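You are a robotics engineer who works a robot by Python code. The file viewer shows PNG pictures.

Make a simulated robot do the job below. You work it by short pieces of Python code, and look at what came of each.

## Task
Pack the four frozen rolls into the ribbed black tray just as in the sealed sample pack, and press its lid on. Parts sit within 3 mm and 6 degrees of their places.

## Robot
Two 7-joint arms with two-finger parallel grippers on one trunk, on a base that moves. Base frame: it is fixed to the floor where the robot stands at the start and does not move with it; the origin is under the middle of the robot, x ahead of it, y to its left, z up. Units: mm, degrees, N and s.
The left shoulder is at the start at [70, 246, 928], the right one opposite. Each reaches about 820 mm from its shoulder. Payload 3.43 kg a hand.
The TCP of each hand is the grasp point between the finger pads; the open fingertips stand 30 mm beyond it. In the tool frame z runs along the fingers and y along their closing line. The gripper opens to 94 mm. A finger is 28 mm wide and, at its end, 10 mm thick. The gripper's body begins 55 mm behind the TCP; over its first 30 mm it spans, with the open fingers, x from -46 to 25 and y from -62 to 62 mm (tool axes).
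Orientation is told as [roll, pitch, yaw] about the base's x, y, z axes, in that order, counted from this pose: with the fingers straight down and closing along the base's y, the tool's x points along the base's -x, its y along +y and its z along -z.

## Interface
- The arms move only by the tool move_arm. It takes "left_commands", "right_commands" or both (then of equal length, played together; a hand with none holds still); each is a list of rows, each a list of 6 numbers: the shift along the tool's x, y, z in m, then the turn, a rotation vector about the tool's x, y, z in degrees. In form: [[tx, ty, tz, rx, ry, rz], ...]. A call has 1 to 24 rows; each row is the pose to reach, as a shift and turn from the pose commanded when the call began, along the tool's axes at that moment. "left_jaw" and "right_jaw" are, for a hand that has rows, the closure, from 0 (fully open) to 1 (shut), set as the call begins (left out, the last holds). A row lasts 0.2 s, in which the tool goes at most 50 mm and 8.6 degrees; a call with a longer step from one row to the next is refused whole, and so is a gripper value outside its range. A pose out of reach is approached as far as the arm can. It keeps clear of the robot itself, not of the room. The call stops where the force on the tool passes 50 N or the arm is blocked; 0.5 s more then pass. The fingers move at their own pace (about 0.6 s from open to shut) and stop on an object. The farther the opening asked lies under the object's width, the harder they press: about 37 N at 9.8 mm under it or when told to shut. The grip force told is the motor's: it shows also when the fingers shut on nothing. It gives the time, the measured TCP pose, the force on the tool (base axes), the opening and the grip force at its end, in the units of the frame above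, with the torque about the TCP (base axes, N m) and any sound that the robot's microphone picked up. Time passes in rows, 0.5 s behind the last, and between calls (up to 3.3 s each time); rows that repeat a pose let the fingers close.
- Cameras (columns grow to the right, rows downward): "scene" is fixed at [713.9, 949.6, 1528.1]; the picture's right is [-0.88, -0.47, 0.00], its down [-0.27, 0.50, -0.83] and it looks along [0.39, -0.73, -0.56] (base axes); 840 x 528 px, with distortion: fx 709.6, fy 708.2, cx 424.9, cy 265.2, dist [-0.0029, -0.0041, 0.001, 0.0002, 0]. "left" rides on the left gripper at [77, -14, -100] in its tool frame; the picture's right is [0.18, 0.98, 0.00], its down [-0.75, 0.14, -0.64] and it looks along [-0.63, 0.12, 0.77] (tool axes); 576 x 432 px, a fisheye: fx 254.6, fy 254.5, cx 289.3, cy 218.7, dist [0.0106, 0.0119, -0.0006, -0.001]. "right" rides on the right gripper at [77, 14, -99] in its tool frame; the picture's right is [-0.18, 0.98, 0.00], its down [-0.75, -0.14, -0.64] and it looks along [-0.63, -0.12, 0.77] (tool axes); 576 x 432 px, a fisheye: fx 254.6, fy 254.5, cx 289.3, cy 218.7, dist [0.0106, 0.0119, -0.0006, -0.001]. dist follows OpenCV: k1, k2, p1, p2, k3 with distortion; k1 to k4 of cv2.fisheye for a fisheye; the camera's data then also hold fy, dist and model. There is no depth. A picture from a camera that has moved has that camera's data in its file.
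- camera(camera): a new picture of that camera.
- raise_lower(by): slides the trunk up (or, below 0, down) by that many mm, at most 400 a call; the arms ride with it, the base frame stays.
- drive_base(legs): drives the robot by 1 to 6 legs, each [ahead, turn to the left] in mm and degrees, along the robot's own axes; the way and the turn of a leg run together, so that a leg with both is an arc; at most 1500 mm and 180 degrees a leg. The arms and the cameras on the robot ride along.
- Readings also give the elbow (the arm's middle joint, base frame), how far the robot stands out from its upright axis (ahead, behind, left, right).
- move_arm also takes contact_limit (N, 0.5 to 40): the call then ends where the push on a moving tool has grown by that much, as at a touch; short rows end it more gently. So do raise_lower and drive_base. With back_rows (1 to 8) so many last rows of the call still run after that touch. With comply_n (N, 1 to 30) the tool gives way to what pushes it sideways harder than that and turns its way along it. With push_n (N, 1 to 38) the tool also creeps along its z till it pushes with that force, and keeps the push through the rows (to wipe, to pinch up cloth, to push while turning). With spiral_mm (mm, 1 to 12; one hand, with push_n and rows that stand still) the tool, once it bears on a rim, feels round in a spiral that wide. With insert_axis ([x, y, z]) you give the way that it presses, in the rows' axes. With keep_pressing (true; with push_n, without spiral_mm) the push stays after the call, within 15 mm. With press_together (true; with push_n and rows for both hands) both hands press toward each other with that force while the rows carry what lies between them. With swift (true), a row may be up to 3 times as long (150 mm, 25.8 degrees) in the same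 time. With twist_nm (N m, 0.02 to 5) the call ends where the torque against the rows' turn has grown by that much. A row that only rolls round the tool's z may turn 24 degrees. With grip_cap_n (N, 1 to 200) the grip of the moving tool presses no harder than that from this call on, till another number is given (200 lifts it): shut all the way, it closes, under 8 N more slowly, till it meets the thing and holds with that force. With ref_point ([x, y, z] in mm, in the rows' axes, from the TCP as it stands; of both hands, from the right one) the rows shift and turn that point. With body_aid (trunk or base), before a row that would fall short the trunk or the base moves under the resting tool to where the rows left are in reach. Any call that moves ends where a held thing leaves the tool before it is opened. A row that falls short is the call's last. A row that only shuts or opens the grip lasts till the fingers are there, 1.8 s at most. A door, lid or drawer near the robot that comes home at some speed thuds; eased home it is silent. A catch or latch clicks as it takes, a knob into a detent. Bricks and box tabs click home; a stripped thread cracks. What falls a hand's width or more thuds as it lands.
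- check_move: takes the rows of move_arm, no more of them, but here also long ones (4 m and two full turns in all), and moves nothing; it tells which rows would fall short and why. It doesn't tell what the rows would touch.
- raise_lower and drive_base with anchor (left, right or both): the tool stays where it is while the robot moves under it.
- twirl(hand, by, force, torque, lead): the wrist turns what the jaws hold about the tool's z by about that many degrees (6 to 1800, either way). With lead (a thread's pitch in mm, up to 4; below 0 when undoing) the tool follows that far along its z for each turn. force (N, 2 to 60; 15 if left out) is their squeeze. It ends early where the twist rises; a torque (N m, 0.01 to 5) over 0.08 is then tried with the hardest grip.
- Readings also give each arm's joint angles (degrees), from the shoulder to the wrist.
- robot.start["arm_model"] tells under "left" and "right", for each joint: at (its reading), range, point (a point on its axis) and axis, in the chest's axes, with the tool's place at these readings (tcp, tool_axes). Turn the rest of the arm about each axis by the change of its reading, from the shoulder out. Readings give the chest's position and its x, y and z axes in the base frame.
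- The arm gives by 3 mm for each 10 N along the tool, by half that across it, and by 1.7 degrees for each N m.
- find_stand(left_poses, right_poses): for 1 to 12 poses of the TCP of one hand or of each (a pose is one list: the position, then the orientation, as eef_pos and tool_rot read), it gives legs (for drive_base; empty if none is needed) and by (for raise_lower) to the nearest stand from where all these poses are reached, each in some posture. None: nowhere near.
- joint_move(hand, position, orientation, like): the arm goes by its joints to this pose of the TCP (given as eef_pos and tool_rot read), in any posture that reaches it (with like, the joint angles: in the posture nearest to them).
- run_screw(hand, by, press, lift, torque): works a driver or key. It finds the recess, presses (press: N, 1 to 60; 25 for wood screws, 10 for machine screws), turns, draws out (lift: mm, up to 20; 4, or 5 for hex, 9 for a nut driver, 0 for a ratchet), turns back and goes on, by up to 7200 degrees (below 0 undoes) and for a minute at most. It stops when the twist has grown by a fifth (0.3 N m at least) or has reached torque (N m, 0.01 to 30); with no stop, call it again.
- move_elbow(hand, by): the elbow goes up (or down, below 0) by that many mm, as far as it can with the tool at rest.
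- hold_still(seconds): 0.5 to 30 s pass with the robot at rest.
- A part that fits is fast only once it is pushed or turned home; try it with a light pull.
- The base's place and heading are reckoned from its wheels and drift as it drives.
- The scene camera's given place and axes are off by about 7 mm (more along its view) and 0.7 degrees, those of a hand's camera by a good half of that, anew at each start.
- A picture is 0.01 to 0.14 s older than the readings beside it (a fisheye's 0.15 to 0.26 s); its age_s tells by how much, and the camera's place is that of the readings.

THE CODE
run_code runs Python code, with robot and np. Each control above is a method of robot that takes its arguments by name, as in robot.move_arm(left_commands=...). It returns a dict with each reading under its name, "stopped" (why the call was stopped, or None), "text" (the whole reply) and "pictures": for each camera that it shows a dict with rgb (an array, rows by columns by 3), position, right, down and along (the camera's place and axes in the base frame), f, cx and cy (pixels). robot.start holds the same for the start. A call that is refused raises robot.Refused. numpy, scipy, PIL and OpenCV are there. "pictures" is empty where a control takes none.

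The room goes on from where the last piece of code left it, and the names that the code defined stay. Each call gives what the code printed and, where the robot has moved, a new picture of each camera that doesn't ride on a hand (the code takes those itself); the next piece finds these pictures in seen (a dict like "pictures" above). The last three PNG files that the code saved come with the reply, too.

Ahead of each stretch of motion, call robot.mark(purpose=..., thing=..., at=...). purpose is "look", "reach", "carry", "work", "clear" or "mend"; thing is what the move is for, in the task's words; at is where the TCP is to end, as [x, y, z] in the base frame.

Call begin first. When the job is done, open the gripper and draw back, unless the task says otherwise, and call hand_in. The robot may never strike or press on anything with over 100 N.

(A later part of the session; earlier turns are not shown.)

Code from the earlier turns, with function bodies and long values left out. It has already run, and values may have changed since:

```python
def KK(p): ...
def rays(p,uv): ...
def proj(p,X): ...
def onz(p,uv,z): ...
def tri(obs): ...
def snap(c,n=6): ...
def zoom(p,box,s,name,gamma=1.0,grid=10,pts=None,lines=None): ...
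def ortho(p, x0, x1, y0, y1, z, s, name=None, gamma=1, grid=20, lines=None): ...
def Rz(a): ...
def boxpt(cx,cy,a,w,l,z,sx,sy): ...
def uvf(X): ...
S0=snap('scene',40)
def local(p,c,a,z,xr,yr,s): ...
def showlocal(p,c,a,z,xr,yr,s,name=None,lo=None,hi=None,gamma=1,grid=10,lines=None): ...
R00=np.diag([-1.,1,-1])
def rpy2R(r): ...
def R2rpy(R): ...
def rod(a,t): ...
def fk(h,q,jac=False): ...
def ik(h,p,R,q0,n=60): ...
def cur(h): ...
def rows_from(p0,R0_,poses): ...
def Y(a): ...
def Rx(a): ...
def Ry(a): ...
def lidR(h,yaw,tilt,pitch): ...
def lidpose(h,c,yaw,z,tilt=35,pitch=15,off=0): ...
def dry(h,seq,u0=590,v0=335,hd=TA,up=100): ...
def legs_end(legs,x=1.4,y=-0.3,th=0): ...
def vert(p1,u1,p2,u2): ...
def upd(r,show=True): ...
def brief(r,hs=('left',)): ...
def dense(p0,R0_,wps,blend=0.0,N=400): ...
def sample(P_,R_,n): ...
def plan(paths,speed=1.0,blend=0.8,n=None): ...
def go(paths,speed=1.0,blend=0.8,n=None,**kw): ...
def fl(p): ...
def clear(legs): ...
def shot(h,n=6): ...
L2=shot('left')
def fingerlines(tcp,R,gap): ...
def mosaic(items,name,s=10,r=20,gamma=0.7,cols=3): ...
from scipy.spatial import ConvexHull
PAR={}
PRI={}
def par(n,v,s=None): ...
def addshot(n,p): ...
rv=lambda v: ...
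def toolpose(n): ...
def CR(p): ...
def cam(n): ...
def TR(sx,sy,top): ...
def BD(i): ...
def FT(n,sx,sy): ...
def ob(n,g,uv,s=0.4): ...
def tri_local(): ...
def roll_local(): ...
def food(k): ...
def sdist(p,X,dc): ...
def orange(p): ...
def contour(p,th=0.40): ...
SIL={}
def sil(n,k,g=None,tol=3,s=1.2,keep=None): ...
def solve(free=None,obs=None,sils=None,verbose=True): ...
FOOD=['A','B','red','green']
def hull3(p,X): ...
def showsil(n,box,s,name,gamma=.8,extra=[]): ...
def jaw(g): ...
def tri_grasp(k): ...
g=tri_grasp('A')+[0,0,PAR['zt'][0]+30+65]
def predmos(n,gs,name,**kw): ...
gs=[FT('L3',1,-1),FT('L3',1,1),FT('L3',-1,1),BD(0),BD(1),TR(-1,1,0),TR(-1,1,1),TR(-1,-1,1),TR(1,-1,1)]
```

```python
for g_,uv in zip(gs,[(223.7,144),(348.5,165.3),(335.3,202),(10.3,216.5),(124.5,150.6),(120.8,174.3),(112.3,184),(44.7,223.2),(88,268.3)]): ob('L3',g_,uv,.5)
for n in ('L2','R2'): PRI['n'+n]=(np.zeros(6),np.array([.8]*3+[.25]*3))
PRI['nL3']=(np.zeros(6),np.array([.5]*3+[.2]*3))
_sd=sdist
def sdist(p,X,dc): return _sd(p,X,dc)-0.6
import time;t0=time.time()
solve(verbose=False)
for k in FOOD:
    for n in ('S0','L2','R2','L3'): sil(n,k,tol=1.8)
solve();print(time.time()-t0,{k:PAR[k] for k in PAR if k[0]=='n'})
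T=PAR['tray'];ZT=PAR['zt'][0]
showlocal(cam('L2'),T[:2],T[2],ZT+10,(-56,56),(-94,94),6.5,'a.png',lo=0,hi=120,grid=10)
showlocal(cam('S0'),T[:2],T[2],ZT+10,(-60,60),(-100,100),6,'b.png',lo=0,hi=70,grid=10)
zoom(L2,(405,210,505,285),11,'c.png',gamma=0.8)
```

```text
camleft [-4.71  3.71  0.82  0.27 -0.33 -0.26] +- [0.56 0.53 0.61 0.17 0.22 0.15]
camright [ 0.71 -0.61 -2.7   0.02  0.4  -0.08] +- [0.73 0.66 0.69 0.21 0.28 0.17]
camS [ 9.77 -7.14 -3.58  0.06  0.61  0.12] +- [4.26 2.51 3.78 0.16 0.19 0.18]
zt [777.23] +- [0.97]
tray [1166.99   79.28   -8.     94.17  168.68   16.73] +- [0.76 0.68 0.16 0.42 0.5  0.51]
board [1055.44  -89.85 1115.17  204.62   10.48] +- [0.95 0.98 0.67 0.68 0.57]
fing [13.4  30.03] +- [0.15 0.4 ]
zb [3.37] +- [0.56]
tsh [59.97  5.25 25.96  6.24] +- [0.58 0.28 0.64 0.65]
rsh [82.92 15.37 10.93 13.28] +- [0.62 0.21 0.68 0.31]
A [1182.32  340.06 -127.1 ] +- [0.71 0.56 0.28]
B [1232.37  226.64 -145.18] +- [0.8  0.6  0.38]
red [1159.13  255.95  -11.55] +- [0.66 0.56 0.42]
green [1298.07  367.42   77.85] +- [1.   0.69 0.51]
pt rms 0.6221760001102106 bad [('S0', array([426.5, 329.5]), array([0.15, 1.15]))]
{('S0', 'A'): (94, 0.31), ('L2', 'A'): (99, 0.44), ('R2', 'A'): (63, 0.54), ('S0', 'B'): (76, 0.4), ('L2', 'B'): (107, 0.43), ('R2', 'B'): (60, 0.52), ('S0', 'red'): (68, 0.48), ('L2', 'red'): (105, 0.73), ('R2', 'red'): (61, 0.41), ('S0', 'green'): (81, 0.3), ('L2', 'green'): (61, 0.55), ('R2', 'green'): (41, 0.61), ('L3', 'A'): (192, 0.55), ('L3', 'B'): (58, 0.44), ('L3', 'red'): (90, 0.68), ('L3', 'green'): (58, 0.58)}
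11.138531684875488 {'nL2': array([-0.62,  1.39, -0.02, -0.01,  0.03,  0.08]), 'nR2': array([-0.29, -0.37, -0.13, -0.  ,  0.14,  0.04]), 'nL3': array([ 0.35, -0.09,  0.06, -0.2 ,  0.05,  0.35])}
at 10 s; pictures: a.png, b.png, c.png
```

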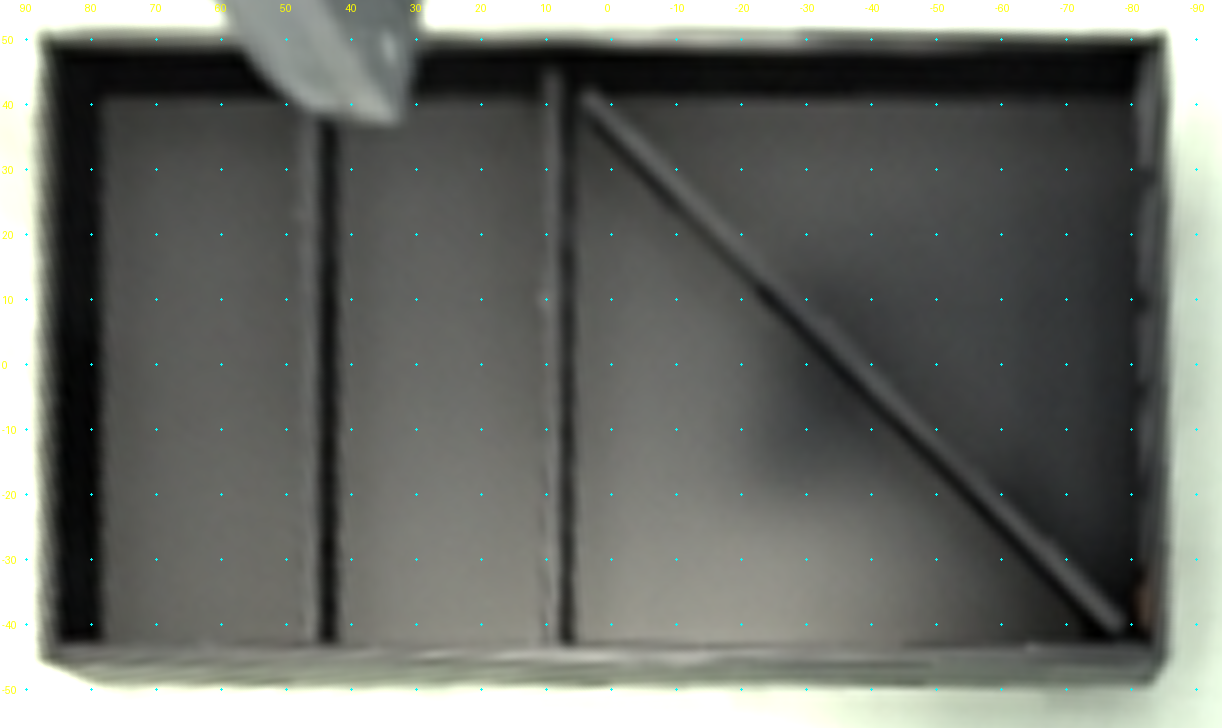

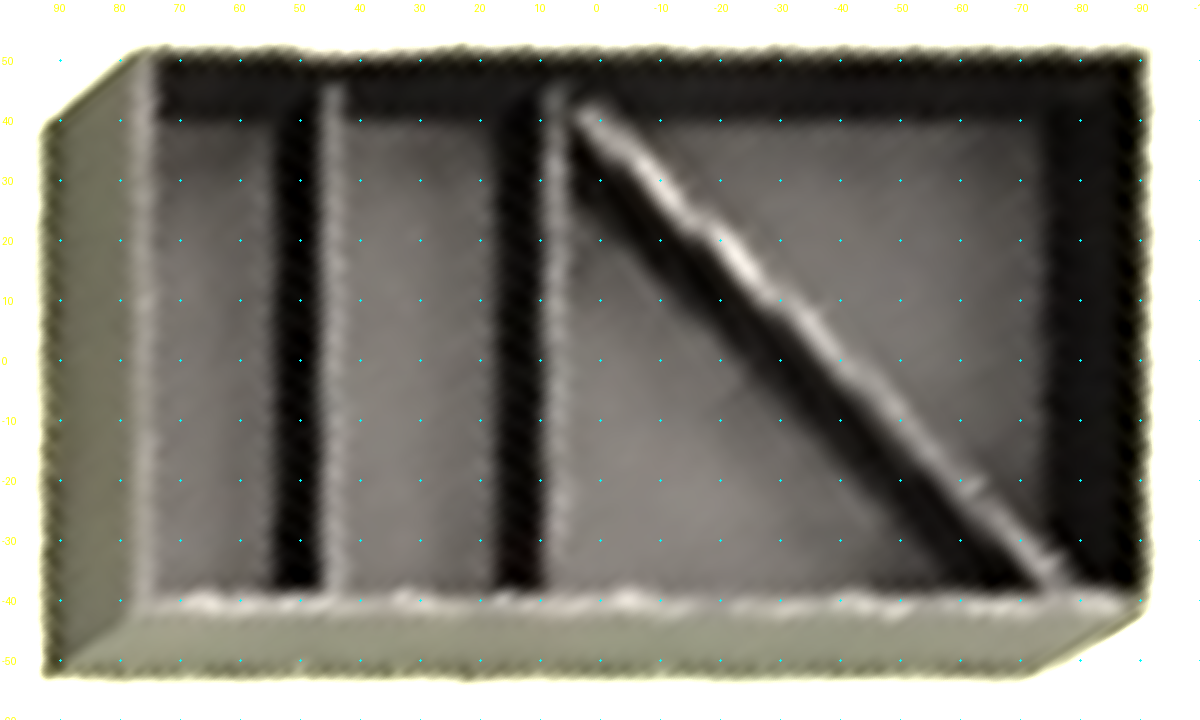

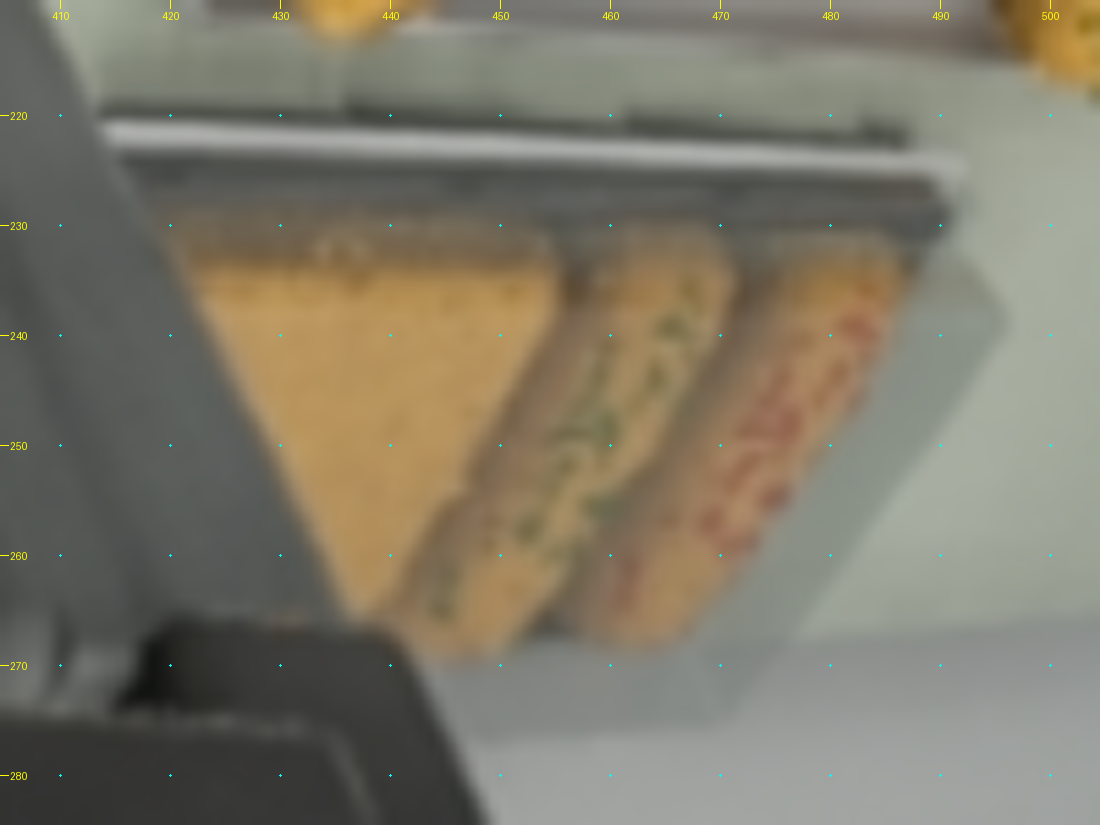

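```python
def grip(h,j,**kw):
    r=robot.move_arm(**{h+'_commands':[[0]*6],h+'_jaw':j},**kw);brief(r,(h,));return r
g=tri_grasp('A')+[0,0,796.3+30]
robot.mark(purpose='reach',thing='triangular frozen roll',at=fl(g))
r=go({'left':[(g,Y(PAR['A'][2]+90))]},n=4)
if not r['stopped']: r=grip('left',1.0,grip_cap_n=14)
addshot('L4',shot('left'))
sil('L4','A',tol=3)
showsil('L4',(150,80,430,300),4,'a.png')
```

```text
left [1178.9, 333.8, 826.6] [0.0, -0.1, -37.0] F [-0.3, 0.0, 0.8] gap 70.3 0.1 q [141.1, 53.9, 33.9, 88.3, -32.6, -97.0, 22.6] elb [879.2, 478.3, 1056.8]
t 10.9 stopped None chest [579.0, 60.9, 927.1] ["left joints allow a turn about the tool's z of: [210.0, -210.0]"]
left [1179.5, 334.2, 826.0] [-0.3, 0.0, -37.1] F [0.0, -0.1, 0.1] gap 52.4 11.3 q [140.9, 53.8, 33.9, 88.0, -32.2, -97.0, 22.3] elb [875.9, 480.9, 1054.8]
t 13.0 stopped None chest [578.9, 60.9, 927.1] ["left joints allow a turn about the tool's z of: [210.0, -210.0]"]
at 13 s; pictures: scene, a.png
```

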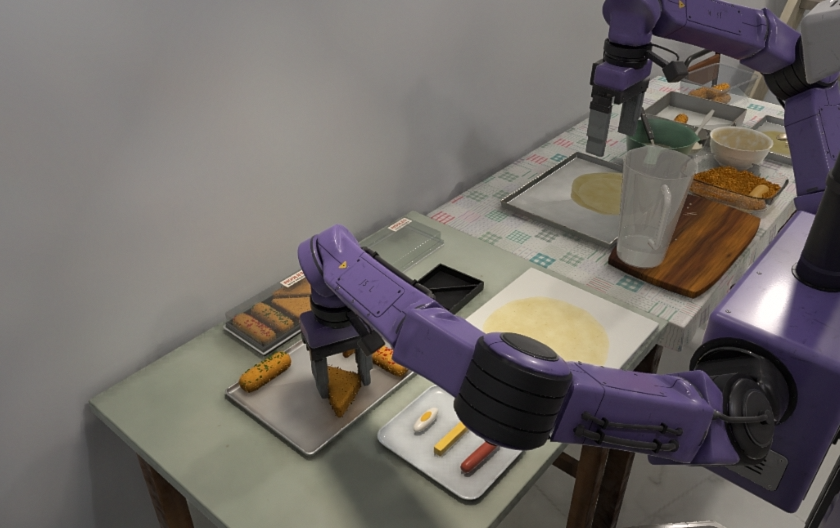

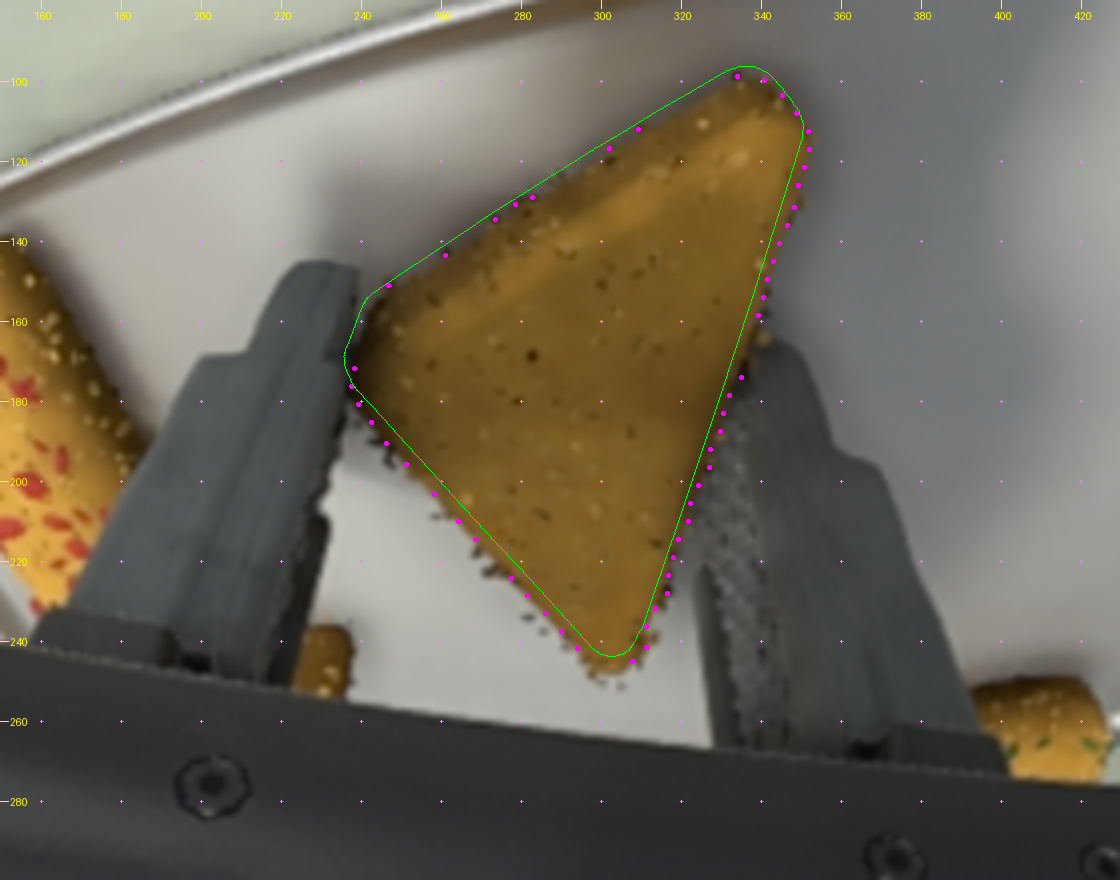

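```python
def held(n,k):
    def g():
        q=PAR[k];t,R=toolpose(n);Xl=tri_local() if k[0] in 'AB' else roll_local()
        return (Xl@Rz(q[2]).T+[q[0],q[1],q[3]])@(R@R00).T+t
    return g
def place(k):
    T=PAR['tray'];a=PAR['tsh'][0];inc=a*(1-1/np.sqrt(2))-a/np.sqrt(2)/3
    x,y,ang={'FR':(18.95,-56.25,-45),'NL':(-18.95,-18.35,135),'G':(0,27.2,0),'R':(0,64.3,0)}[k]
    c=np.array([x,y,0.])
    if len(k)==2: c=c-Rz(ang)@[inc,0,0]
    return Rz(T[2])@c+[T[0],T[1],0],ang+T[2]
def tool_for(k,hk,zbottom):
    c,a=place(k);q=PAR[hk];psi=a-q[2]
    return c+[0,0,zbottom]-Rz(psi)@[q[0],q[1],q[3]],psi
par('Ah',[0,7,-90,-45.5],[5,.7,2,1.5])
for tol in (7,4): sil('L4','Ah',held('L4','Ah'),tol=tol);solve(['Ah'],[],[('L4','Ah')],verbose=tol<5)
del SIL['L4','A']
g,psi=tool_for('FR','Ah',ZT+28);print(g,psi)
p0,R0_=cur('left')
robot.mark(purpose='carry',thing='triangular frozen roll',at=fl(g))
r=go({'left':[(p0+[0,0,58],R0_),(g+[0,20,30],Y(psi)),(g,Y(psi))]},speed=0.7,blend=0.7)
addshot('L5',shot('left'))
sil('L5','Ah',held('L5','Ah'),tol=4)
def traylines():
    T=PAR['tray'];z=PAR['zt'][0];w,l,h=T[3]/2,T[4]/2,T[5]
    L=[[(w,l,h),(w,-l,h),(-w,-l,h),(-w,l,h),(w,l,h)],[(44,45.8,11.5),(-44,45.8,11.5)],[(44,8.6,11.5),(-44,8.6,11.5)],[(41,3.7,11.5),(-41,-78.3,11.5)]]
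    return [np.array(l_)@Rz(T[2]).T+[T[0],T[1],z] for l_ in L]
showsil('L5',(150,20,510,320),3,'a.png',gamma=.6,extra=traylines())
```

```text
Ah [  0.16   7.06 -90.21 -43.58] +- [0.22 0.11 0.22 0.38]
{('L4', 'Ah'): (246, 0.93)}
[1180.     17.95  848.81] 37.20458709363582
left [1181.9, 19.4, 847.8] [0.3, 0.1, 37.5] F [-0.1, -0.6, 0.1] gap 52.4 10.8 q [131.6, 0.1, 31.2, 63.0, 2.4, -88.9, 104.3] elb [925.6, 224.6, 1101.1]
t 17.1 stopped None chest [579.5, 62.0, 928.6] ["left joints allow a turn about the tool's z of: [330.0, -80.0]"]
at 17 s; pictures: scene, a.png
```

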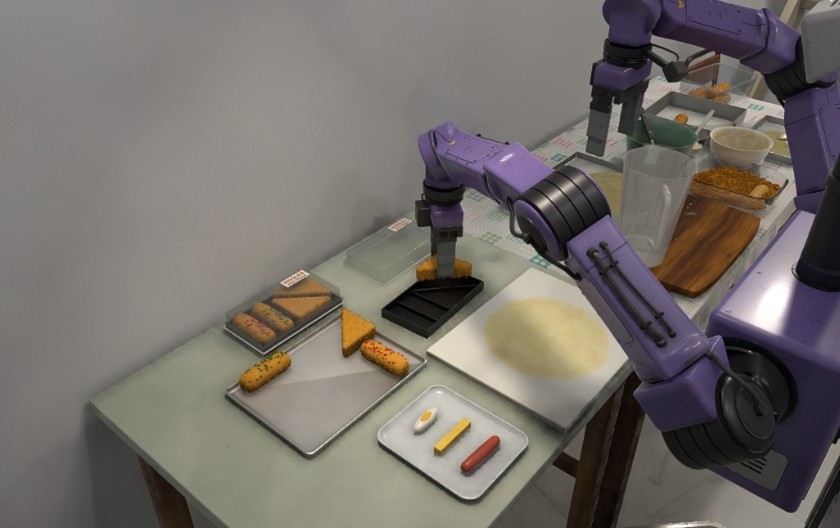

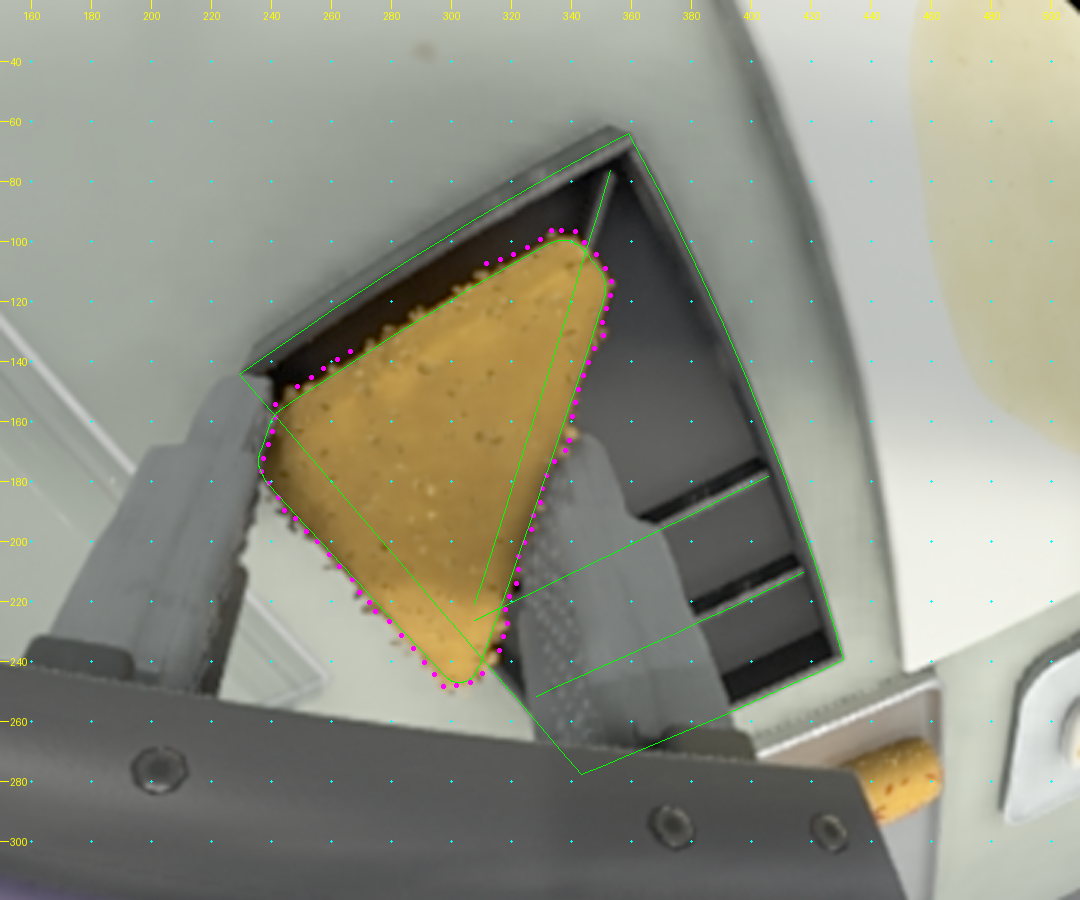

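```python
addshot('S5',snap('scene',8))
par('spot',onz(cam('L2'),[(229.5,117.7)],ZT)[0,:2]);SP=lambda:np.r_[PAR['spot'],PAR['zt']]
gs=[TR(-1,-1,1),TR(-1,-1,0),TR(-1,1,1),TR(1,-1,0),BD(1),SP]
predmos('L5',gs,'a.png',gamma=.55)
sil('S5','Ah',held('L5','Ah'),tol=2)
showsil('S5',(370,220,500,345),8,'b.png',gamma=.6,extra=traylines()+fingerlines(*toolpose('L5'),52.4))
```

```text
[[359.3, 64.2], [352.7, 61.5], [431.0, 239.6], [234.2, 135.1], [451.7, 244.8], [291.1, 36.2]]
at 17 s; pictures: a.png, b.png
```

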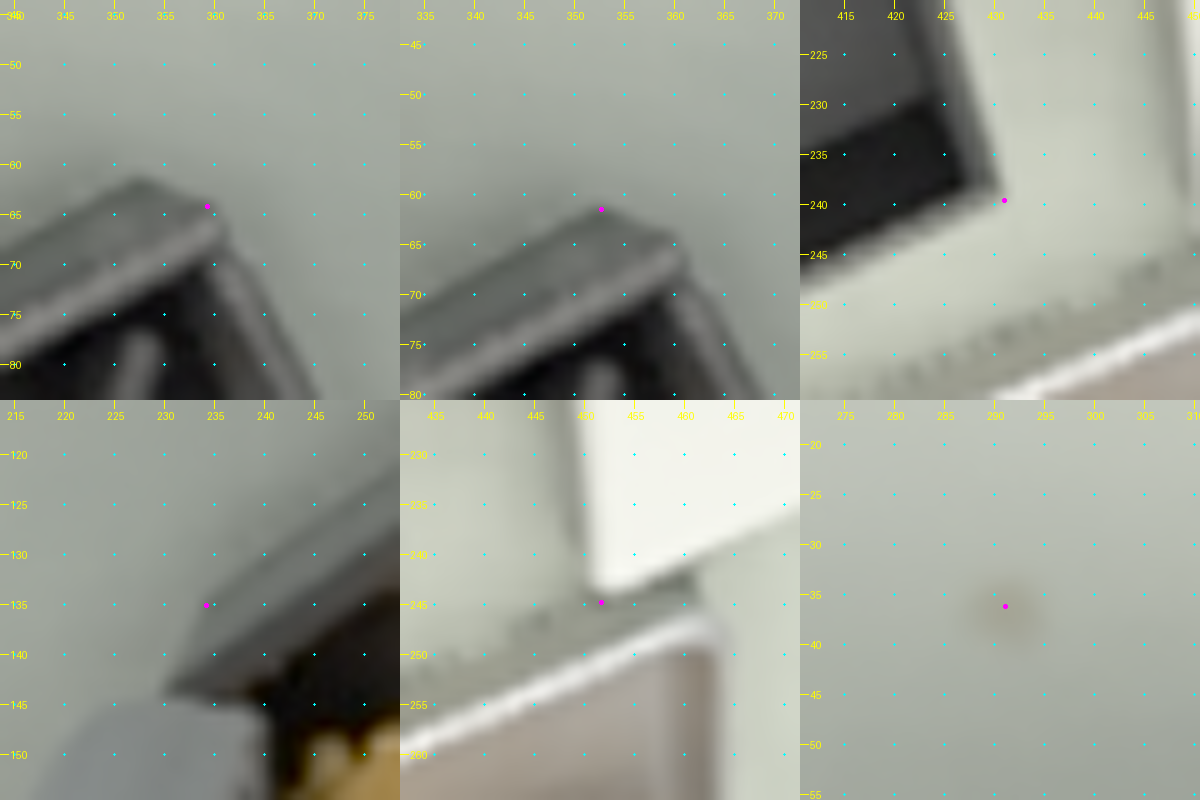

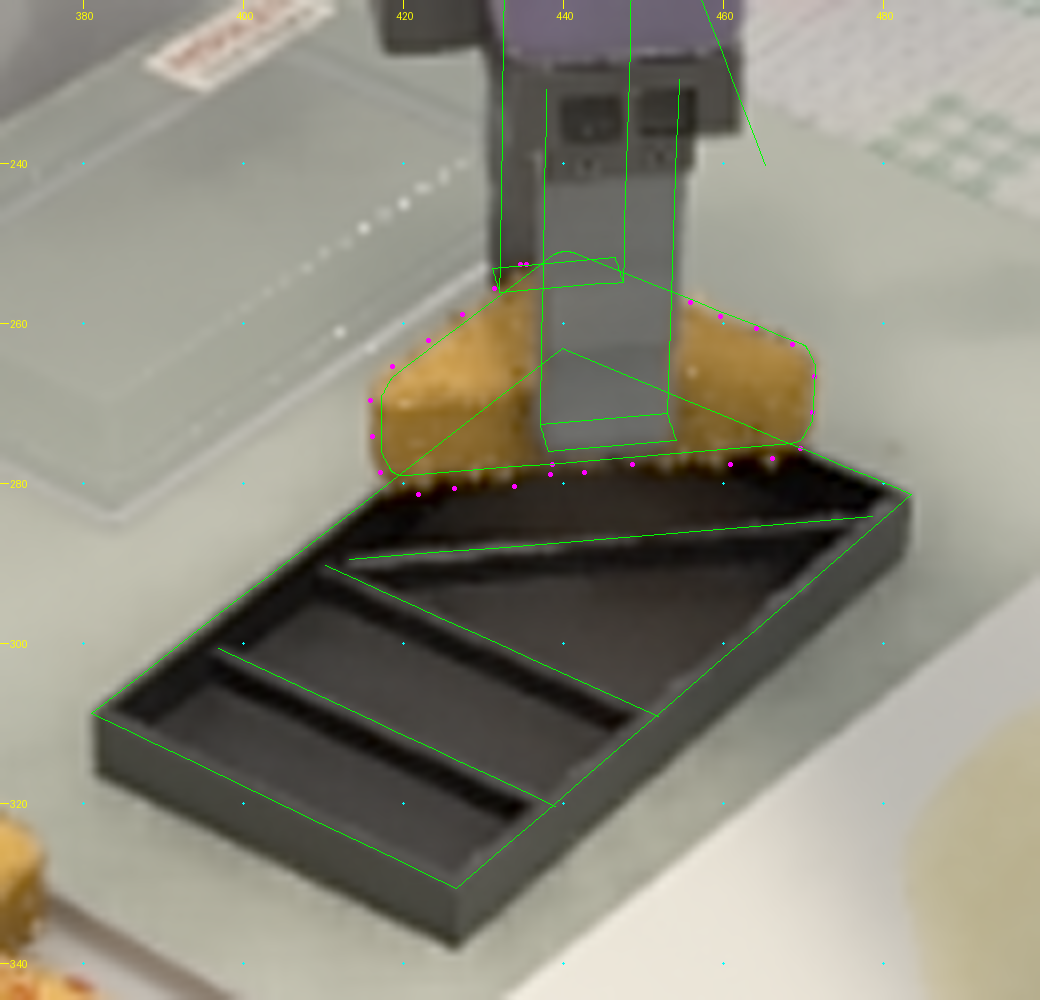

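```python
for g_,uv,s in zip(gs,[(360,64.2),(352.7,61.2),(431,239.3),(234.3,134.7),(451,244.5),(291.2,36.7)],[.5,.5,.4,.8,.5,.5]): ob('L5',g_,uv,s)
ob('L2',SP,(229.5,117.8));ob('S0',SP,(481.3,275.7));ob('L5',TR(1,-1,1),(229.5,144),.7)
del SIL['S5','Ah'],SIL['L5','Ah']
solve();ZT=PAR['zt'][0]
def lower(tgt,psi,h='left',first=6,step=4,fine=3,lim=3,**kw):
    p0,R0_=cur(h);R=Y(psi);zs=[];z=p0[2]-first
    while z>tgt[2]+0.3:
        zs.append(z); z-= step if z-tgt[2]>fine+step else 1.5
    zs.append(tgt[2])
    r=robot.move_arm(**{h+'_commands':rows_from(p0,R0_,[([tgt[0],tgt[1],z],R) for z in zs])},contact_limit=lim,**kw);brief(r,(h,));return r
g,psi=tool_for('FR','Ah',ZT+1.5);g=g-PAR['nL5'][:3];print(g,psi,PAR['nL5'])
robot.mark(purpose='carry',thing='triangular frozen roll',at=fl(g))
r=lower(g,psi,first=4)
addshot('L6',shot('left'))
sil('L6','Ah',held('L6','Ah'),tol=4)
showsil('L6',(150,20,510,320),3,'a.png',gamma=.6,extra=traylines());del SIL['L6','Ah']
```

```text
camleft [-4.79  3.52  0.99  0.21 -0.31 -0.29] +- [0.52 0.45 0.58 0.15 0.2  0.13]
camright [ 0.68 -0.61 -2.62  0.02  0.4  -0.08] +- [0.72 0.66 0.69 0.21 0.28 0.17]
camS [10.18 -7.09 -4.22  0.05  0.6   0.09] +- [3.77 2.28 3.62 0.15 0.18 0.15]
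zt [777.01] +- [0.78]
tray [1166.83   79.23   -8.03   94.14  168.59   16.86] +- [0.42 0.37 0.13 0.35 0.4  0.44]
board [1055.35  -89.84 1115.23  204.52   10.42] +- [0.65 0.65 0.51 0.55 0.51]
fing [13.4  30.12] +- [0.14 0.4 ]
zb [3.43] +- [0.56]
tsh [59.91  5.12 25.98  5.8 ] +- [0.47 0.26 0.76 0.77]
rsh [82.88 15.36 10.92 13.29] +- [0.6  0.21 0.68 0.33]
A [1182.26  339.99 -127.13] +- [0.6  0.53 0.27]
B [1232.32  226.56 -145.26] +- [0.57 0.48 0.36]
red [1159.08  255.87  -11.58] +- [0.52 0.47 0.41]
green [1298.01  367.24   77.82] +- [0.8  0.63 0.5 ]
Ah [  0.13   7.06 -90.2  -43.75] +- [0.39 0.18 0.26 0.77]
spot [1128.18  -33.92] +- [0.51 0.47]
pt rms 0.5906285413862303 bad [('S0', array([426.5, 329.5]), array([0.16, 1.12]))]
{('S0', 'A'): (94, 0.3), ('L2', 'A'): (99, 0.47), ('R2', 'A'): (63, 0.57), ('S0', 'B'): (76, 0.39), ('L2', 'B'): (107, 0.41), ('R2', 'B'): (60, 0.54), ('S0', 'red'): (68, 0.48), ('L2', 'red'): (105, 0.73), ('R2', 'red'): (61, 0.41), ('S0', 'green'): (81, 0.3), ('L2', 'green'): (61, 0.55), ('R2', 'green'): (41, 0.61), ('L3', 'A'): (192, 0.56), ('L3', 'B'): (58, 0.43), ('L3', 'red'): (90, 0.68), ('L3', 'green'): (58, 0.58), ('L4', 'Ah'): (246, 0.9)}
[1179.82   17.94  822.18] 37.170583016748225 [ 0.02 -0.03  0.07  0.04  0.01  0.03]
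left [1179.5, 16.8, 827.6] [-0.6, -0.3, 37.1] F [-0.5, -0.4, 0.9] gap 52.4 11.2 q [131.3, 0.0, 30.4, 66.0, 0.2, -83.6, 102.6] elb [925.5, 223.5, 1100.6]
t 19.3 stopped stopped in row 8 (left hand): the force on the tool changed by as much as was asked; the commanded pose now lies on the row's line, as far along as the tool got chest [579.3, 62.1, 928.5] ["left joints allow a turn about the tool's z of: [330.0, -80.0]", "stopped in row 8 (left hand): the force on the tool changed by as much as was asked; the commanded pose now lies on the row's line, as far along as the tool got"]
at 19 s; pictures: scene, a.png
```

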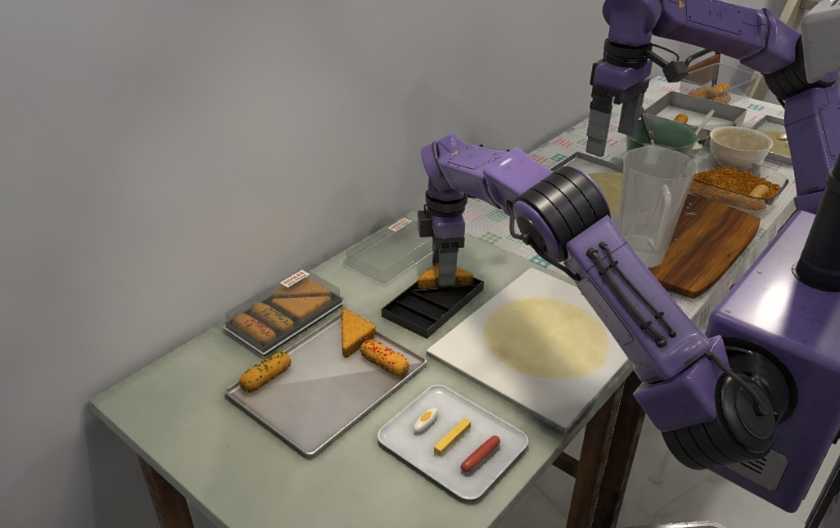

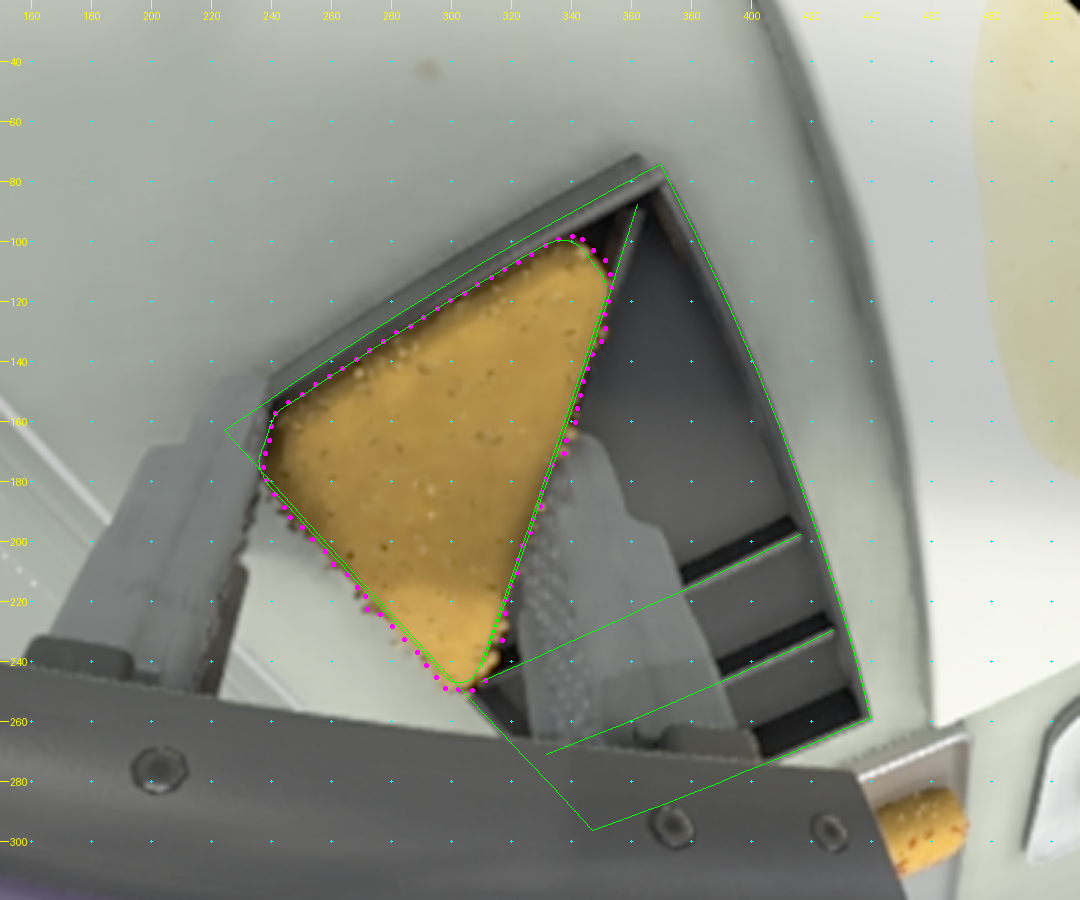

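```python
p0,R0_=cur('left')
robot.mark(purpose='clear',thing='triangular frozen roll',at=fl(p0+[0,0,1]))
r=robot.move_arm(left_commands=rows_from(p0,R0_,[(p0+[0,0,.6],R0_)]),left_jaw=jaw(66));brief(r)
addshot('L7',shot('left'));addshot('S7',snap('scene',6))
g=tri_grasp('B')+[0,0,ZT+30+62];psi=PAR['B'][2]+270
p0,R0_=cur('left')
robot.mark(purpose='reach',thing='triangular frozen roll',at=fl(g))
r=go({'left':[(p0+[0,0,48],R0_),(g,Y(psi))]},speed=0.9,blend=0.6)
addshot('L8',shot('left'));addshot('S8',snap('scene',10))
sil('L7','Ah',held('L7','Ah'),tol=4)
showsil('L7',(180,50,460,300),4,'a.png',gamma=.6,extra=traylines());del SIL['L7','Ah']
for k in ('B','red','green'): sil('L8',k,tol=4)
showsil('L8',(0,0,576,330),2,'b.png',extra=traylines())
c,a=place('FR');par('Ap',[c[0],c[1],a])
zoom(cam('S8'),(370,240,500,345),9,'c.png',gamma=.6,grid=0,lines=traylines()+[hull3(cam('S8'),food('Ap')())])
```

```text
left [1178.9, 16.7, 828.2] [0.0, -0.3, 37.1] F [-0.1, -0.1, 1.0] gap 66.3 0.0 q [131.0, -0.4, 30.4, 65.2, 0.6, -84.7, 102.9] elb [925.0, 222.5, 1099.5]
t 20.0 stopped None chest [579.5, 62.1, 928.5] ["left joints allow a turn about the tool's z of: [330.0, -80.0]"]
left [1227.2, 221.6, 869.1] [0.2, 0.2, 124.6] F [0.2, 0.2, 0.2] gap 66.3 0.1 q [141.3, 8.2, 2.5, 69.4, 16.6, -85.5, 161.0] elb [904.3, 284.9, 1132.3]
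t 23.5 stopped None chest [579.5, 62.1, 929.0] ["left joints allow a turn about the tool's z of: [360.0, -20.0]"]
at 24 s; pictures: scene, a.png, b.png, c.png
```

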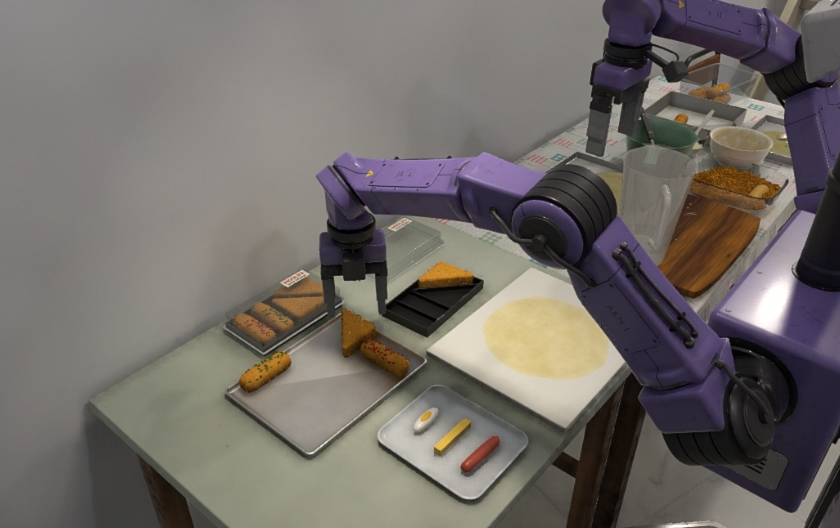

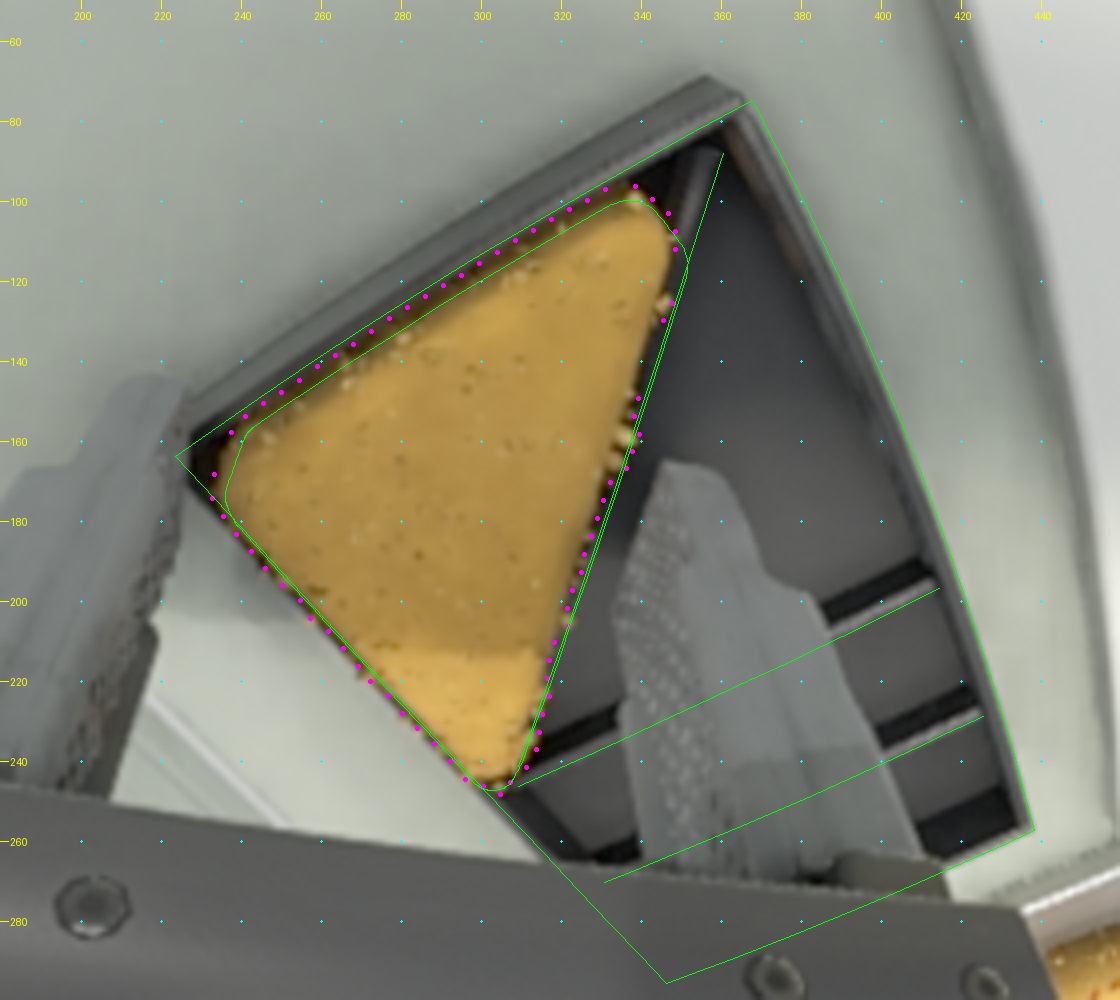

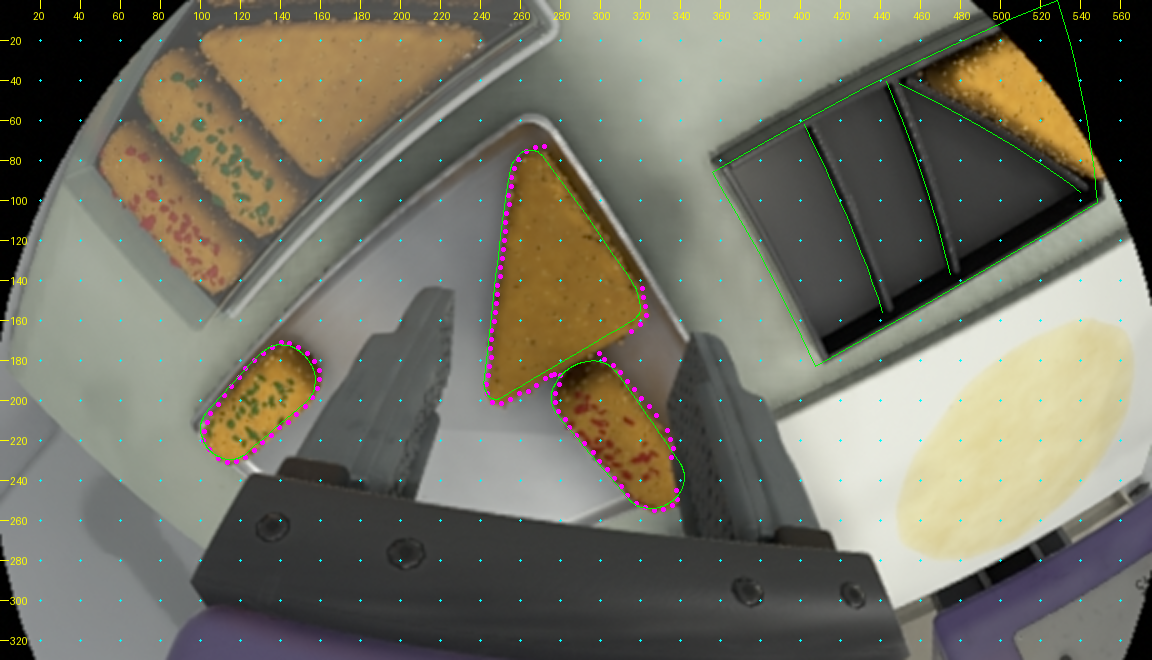

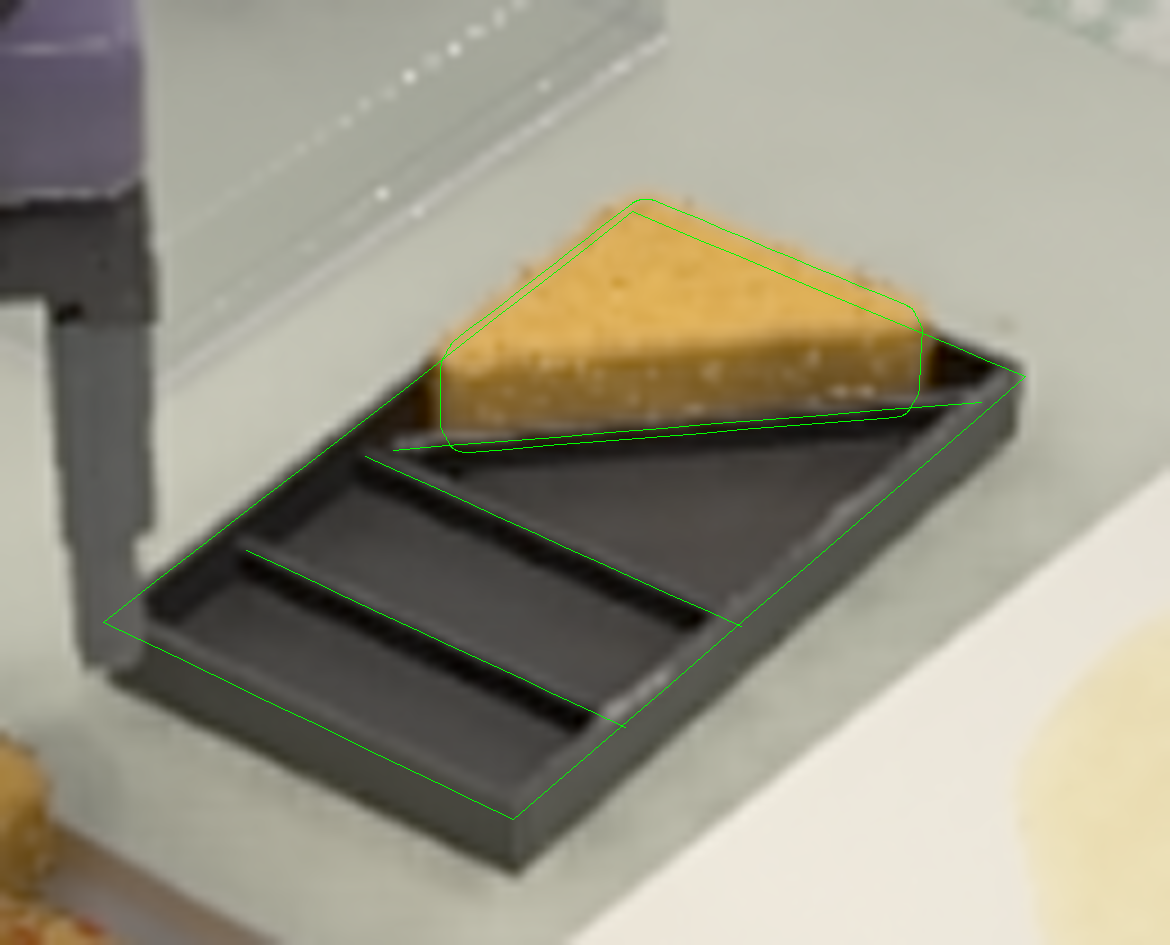

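```python
par('tray1',PAR['tray'][:3]+[1,-1,0])
def TRk(k,sx,sy,top):
    def g():
        cx,cy,a=PAR[k][:3];w,l,h=PAR['tray'][3:];return boxpt(cx,cy,a,w,l,PAR['zt'][0]+h*top,sx,sy)
    return g
gs=[TRk('tray1',1,1,1),TRk('tray1',1,1,0),TRk('tray1',-1,1,1),TRk('tray1',-1,-1,1),FT('L8',1,-1),FT('L8',1,1)]
predmos('L8',gs,'a.png',gamma=.55)
gs2=[TRk('tray1',-1,1,0),TRk('tray1',-1,-1,1),TRk('tray1',-1,-1,0)]
p=cam('S8');uv=[proj(p,g_())[0] for g_ in gs2];print(uv)
mosaic([(p,u) for u in uv]+[(S0,u) for u in uv],'b.png',gamma=.55)
showlocal(cam('L8'),(1367,236),-11.5,ZT+24,(-70,40),(-100,110),6,'c.png',gamma=.8)
```

```text
[[356.2, 84.1], [350.8, 80.1], [407.8, 181.5], [548.9, 99.8], [227.8, 144.6], [344.8, 164.8]]
[array([426.3 , 338.12]), array([483.26, 280.94]), array([482.73, 288.64])]
at 24 s; pictures: a.png, b.png, c.png
```

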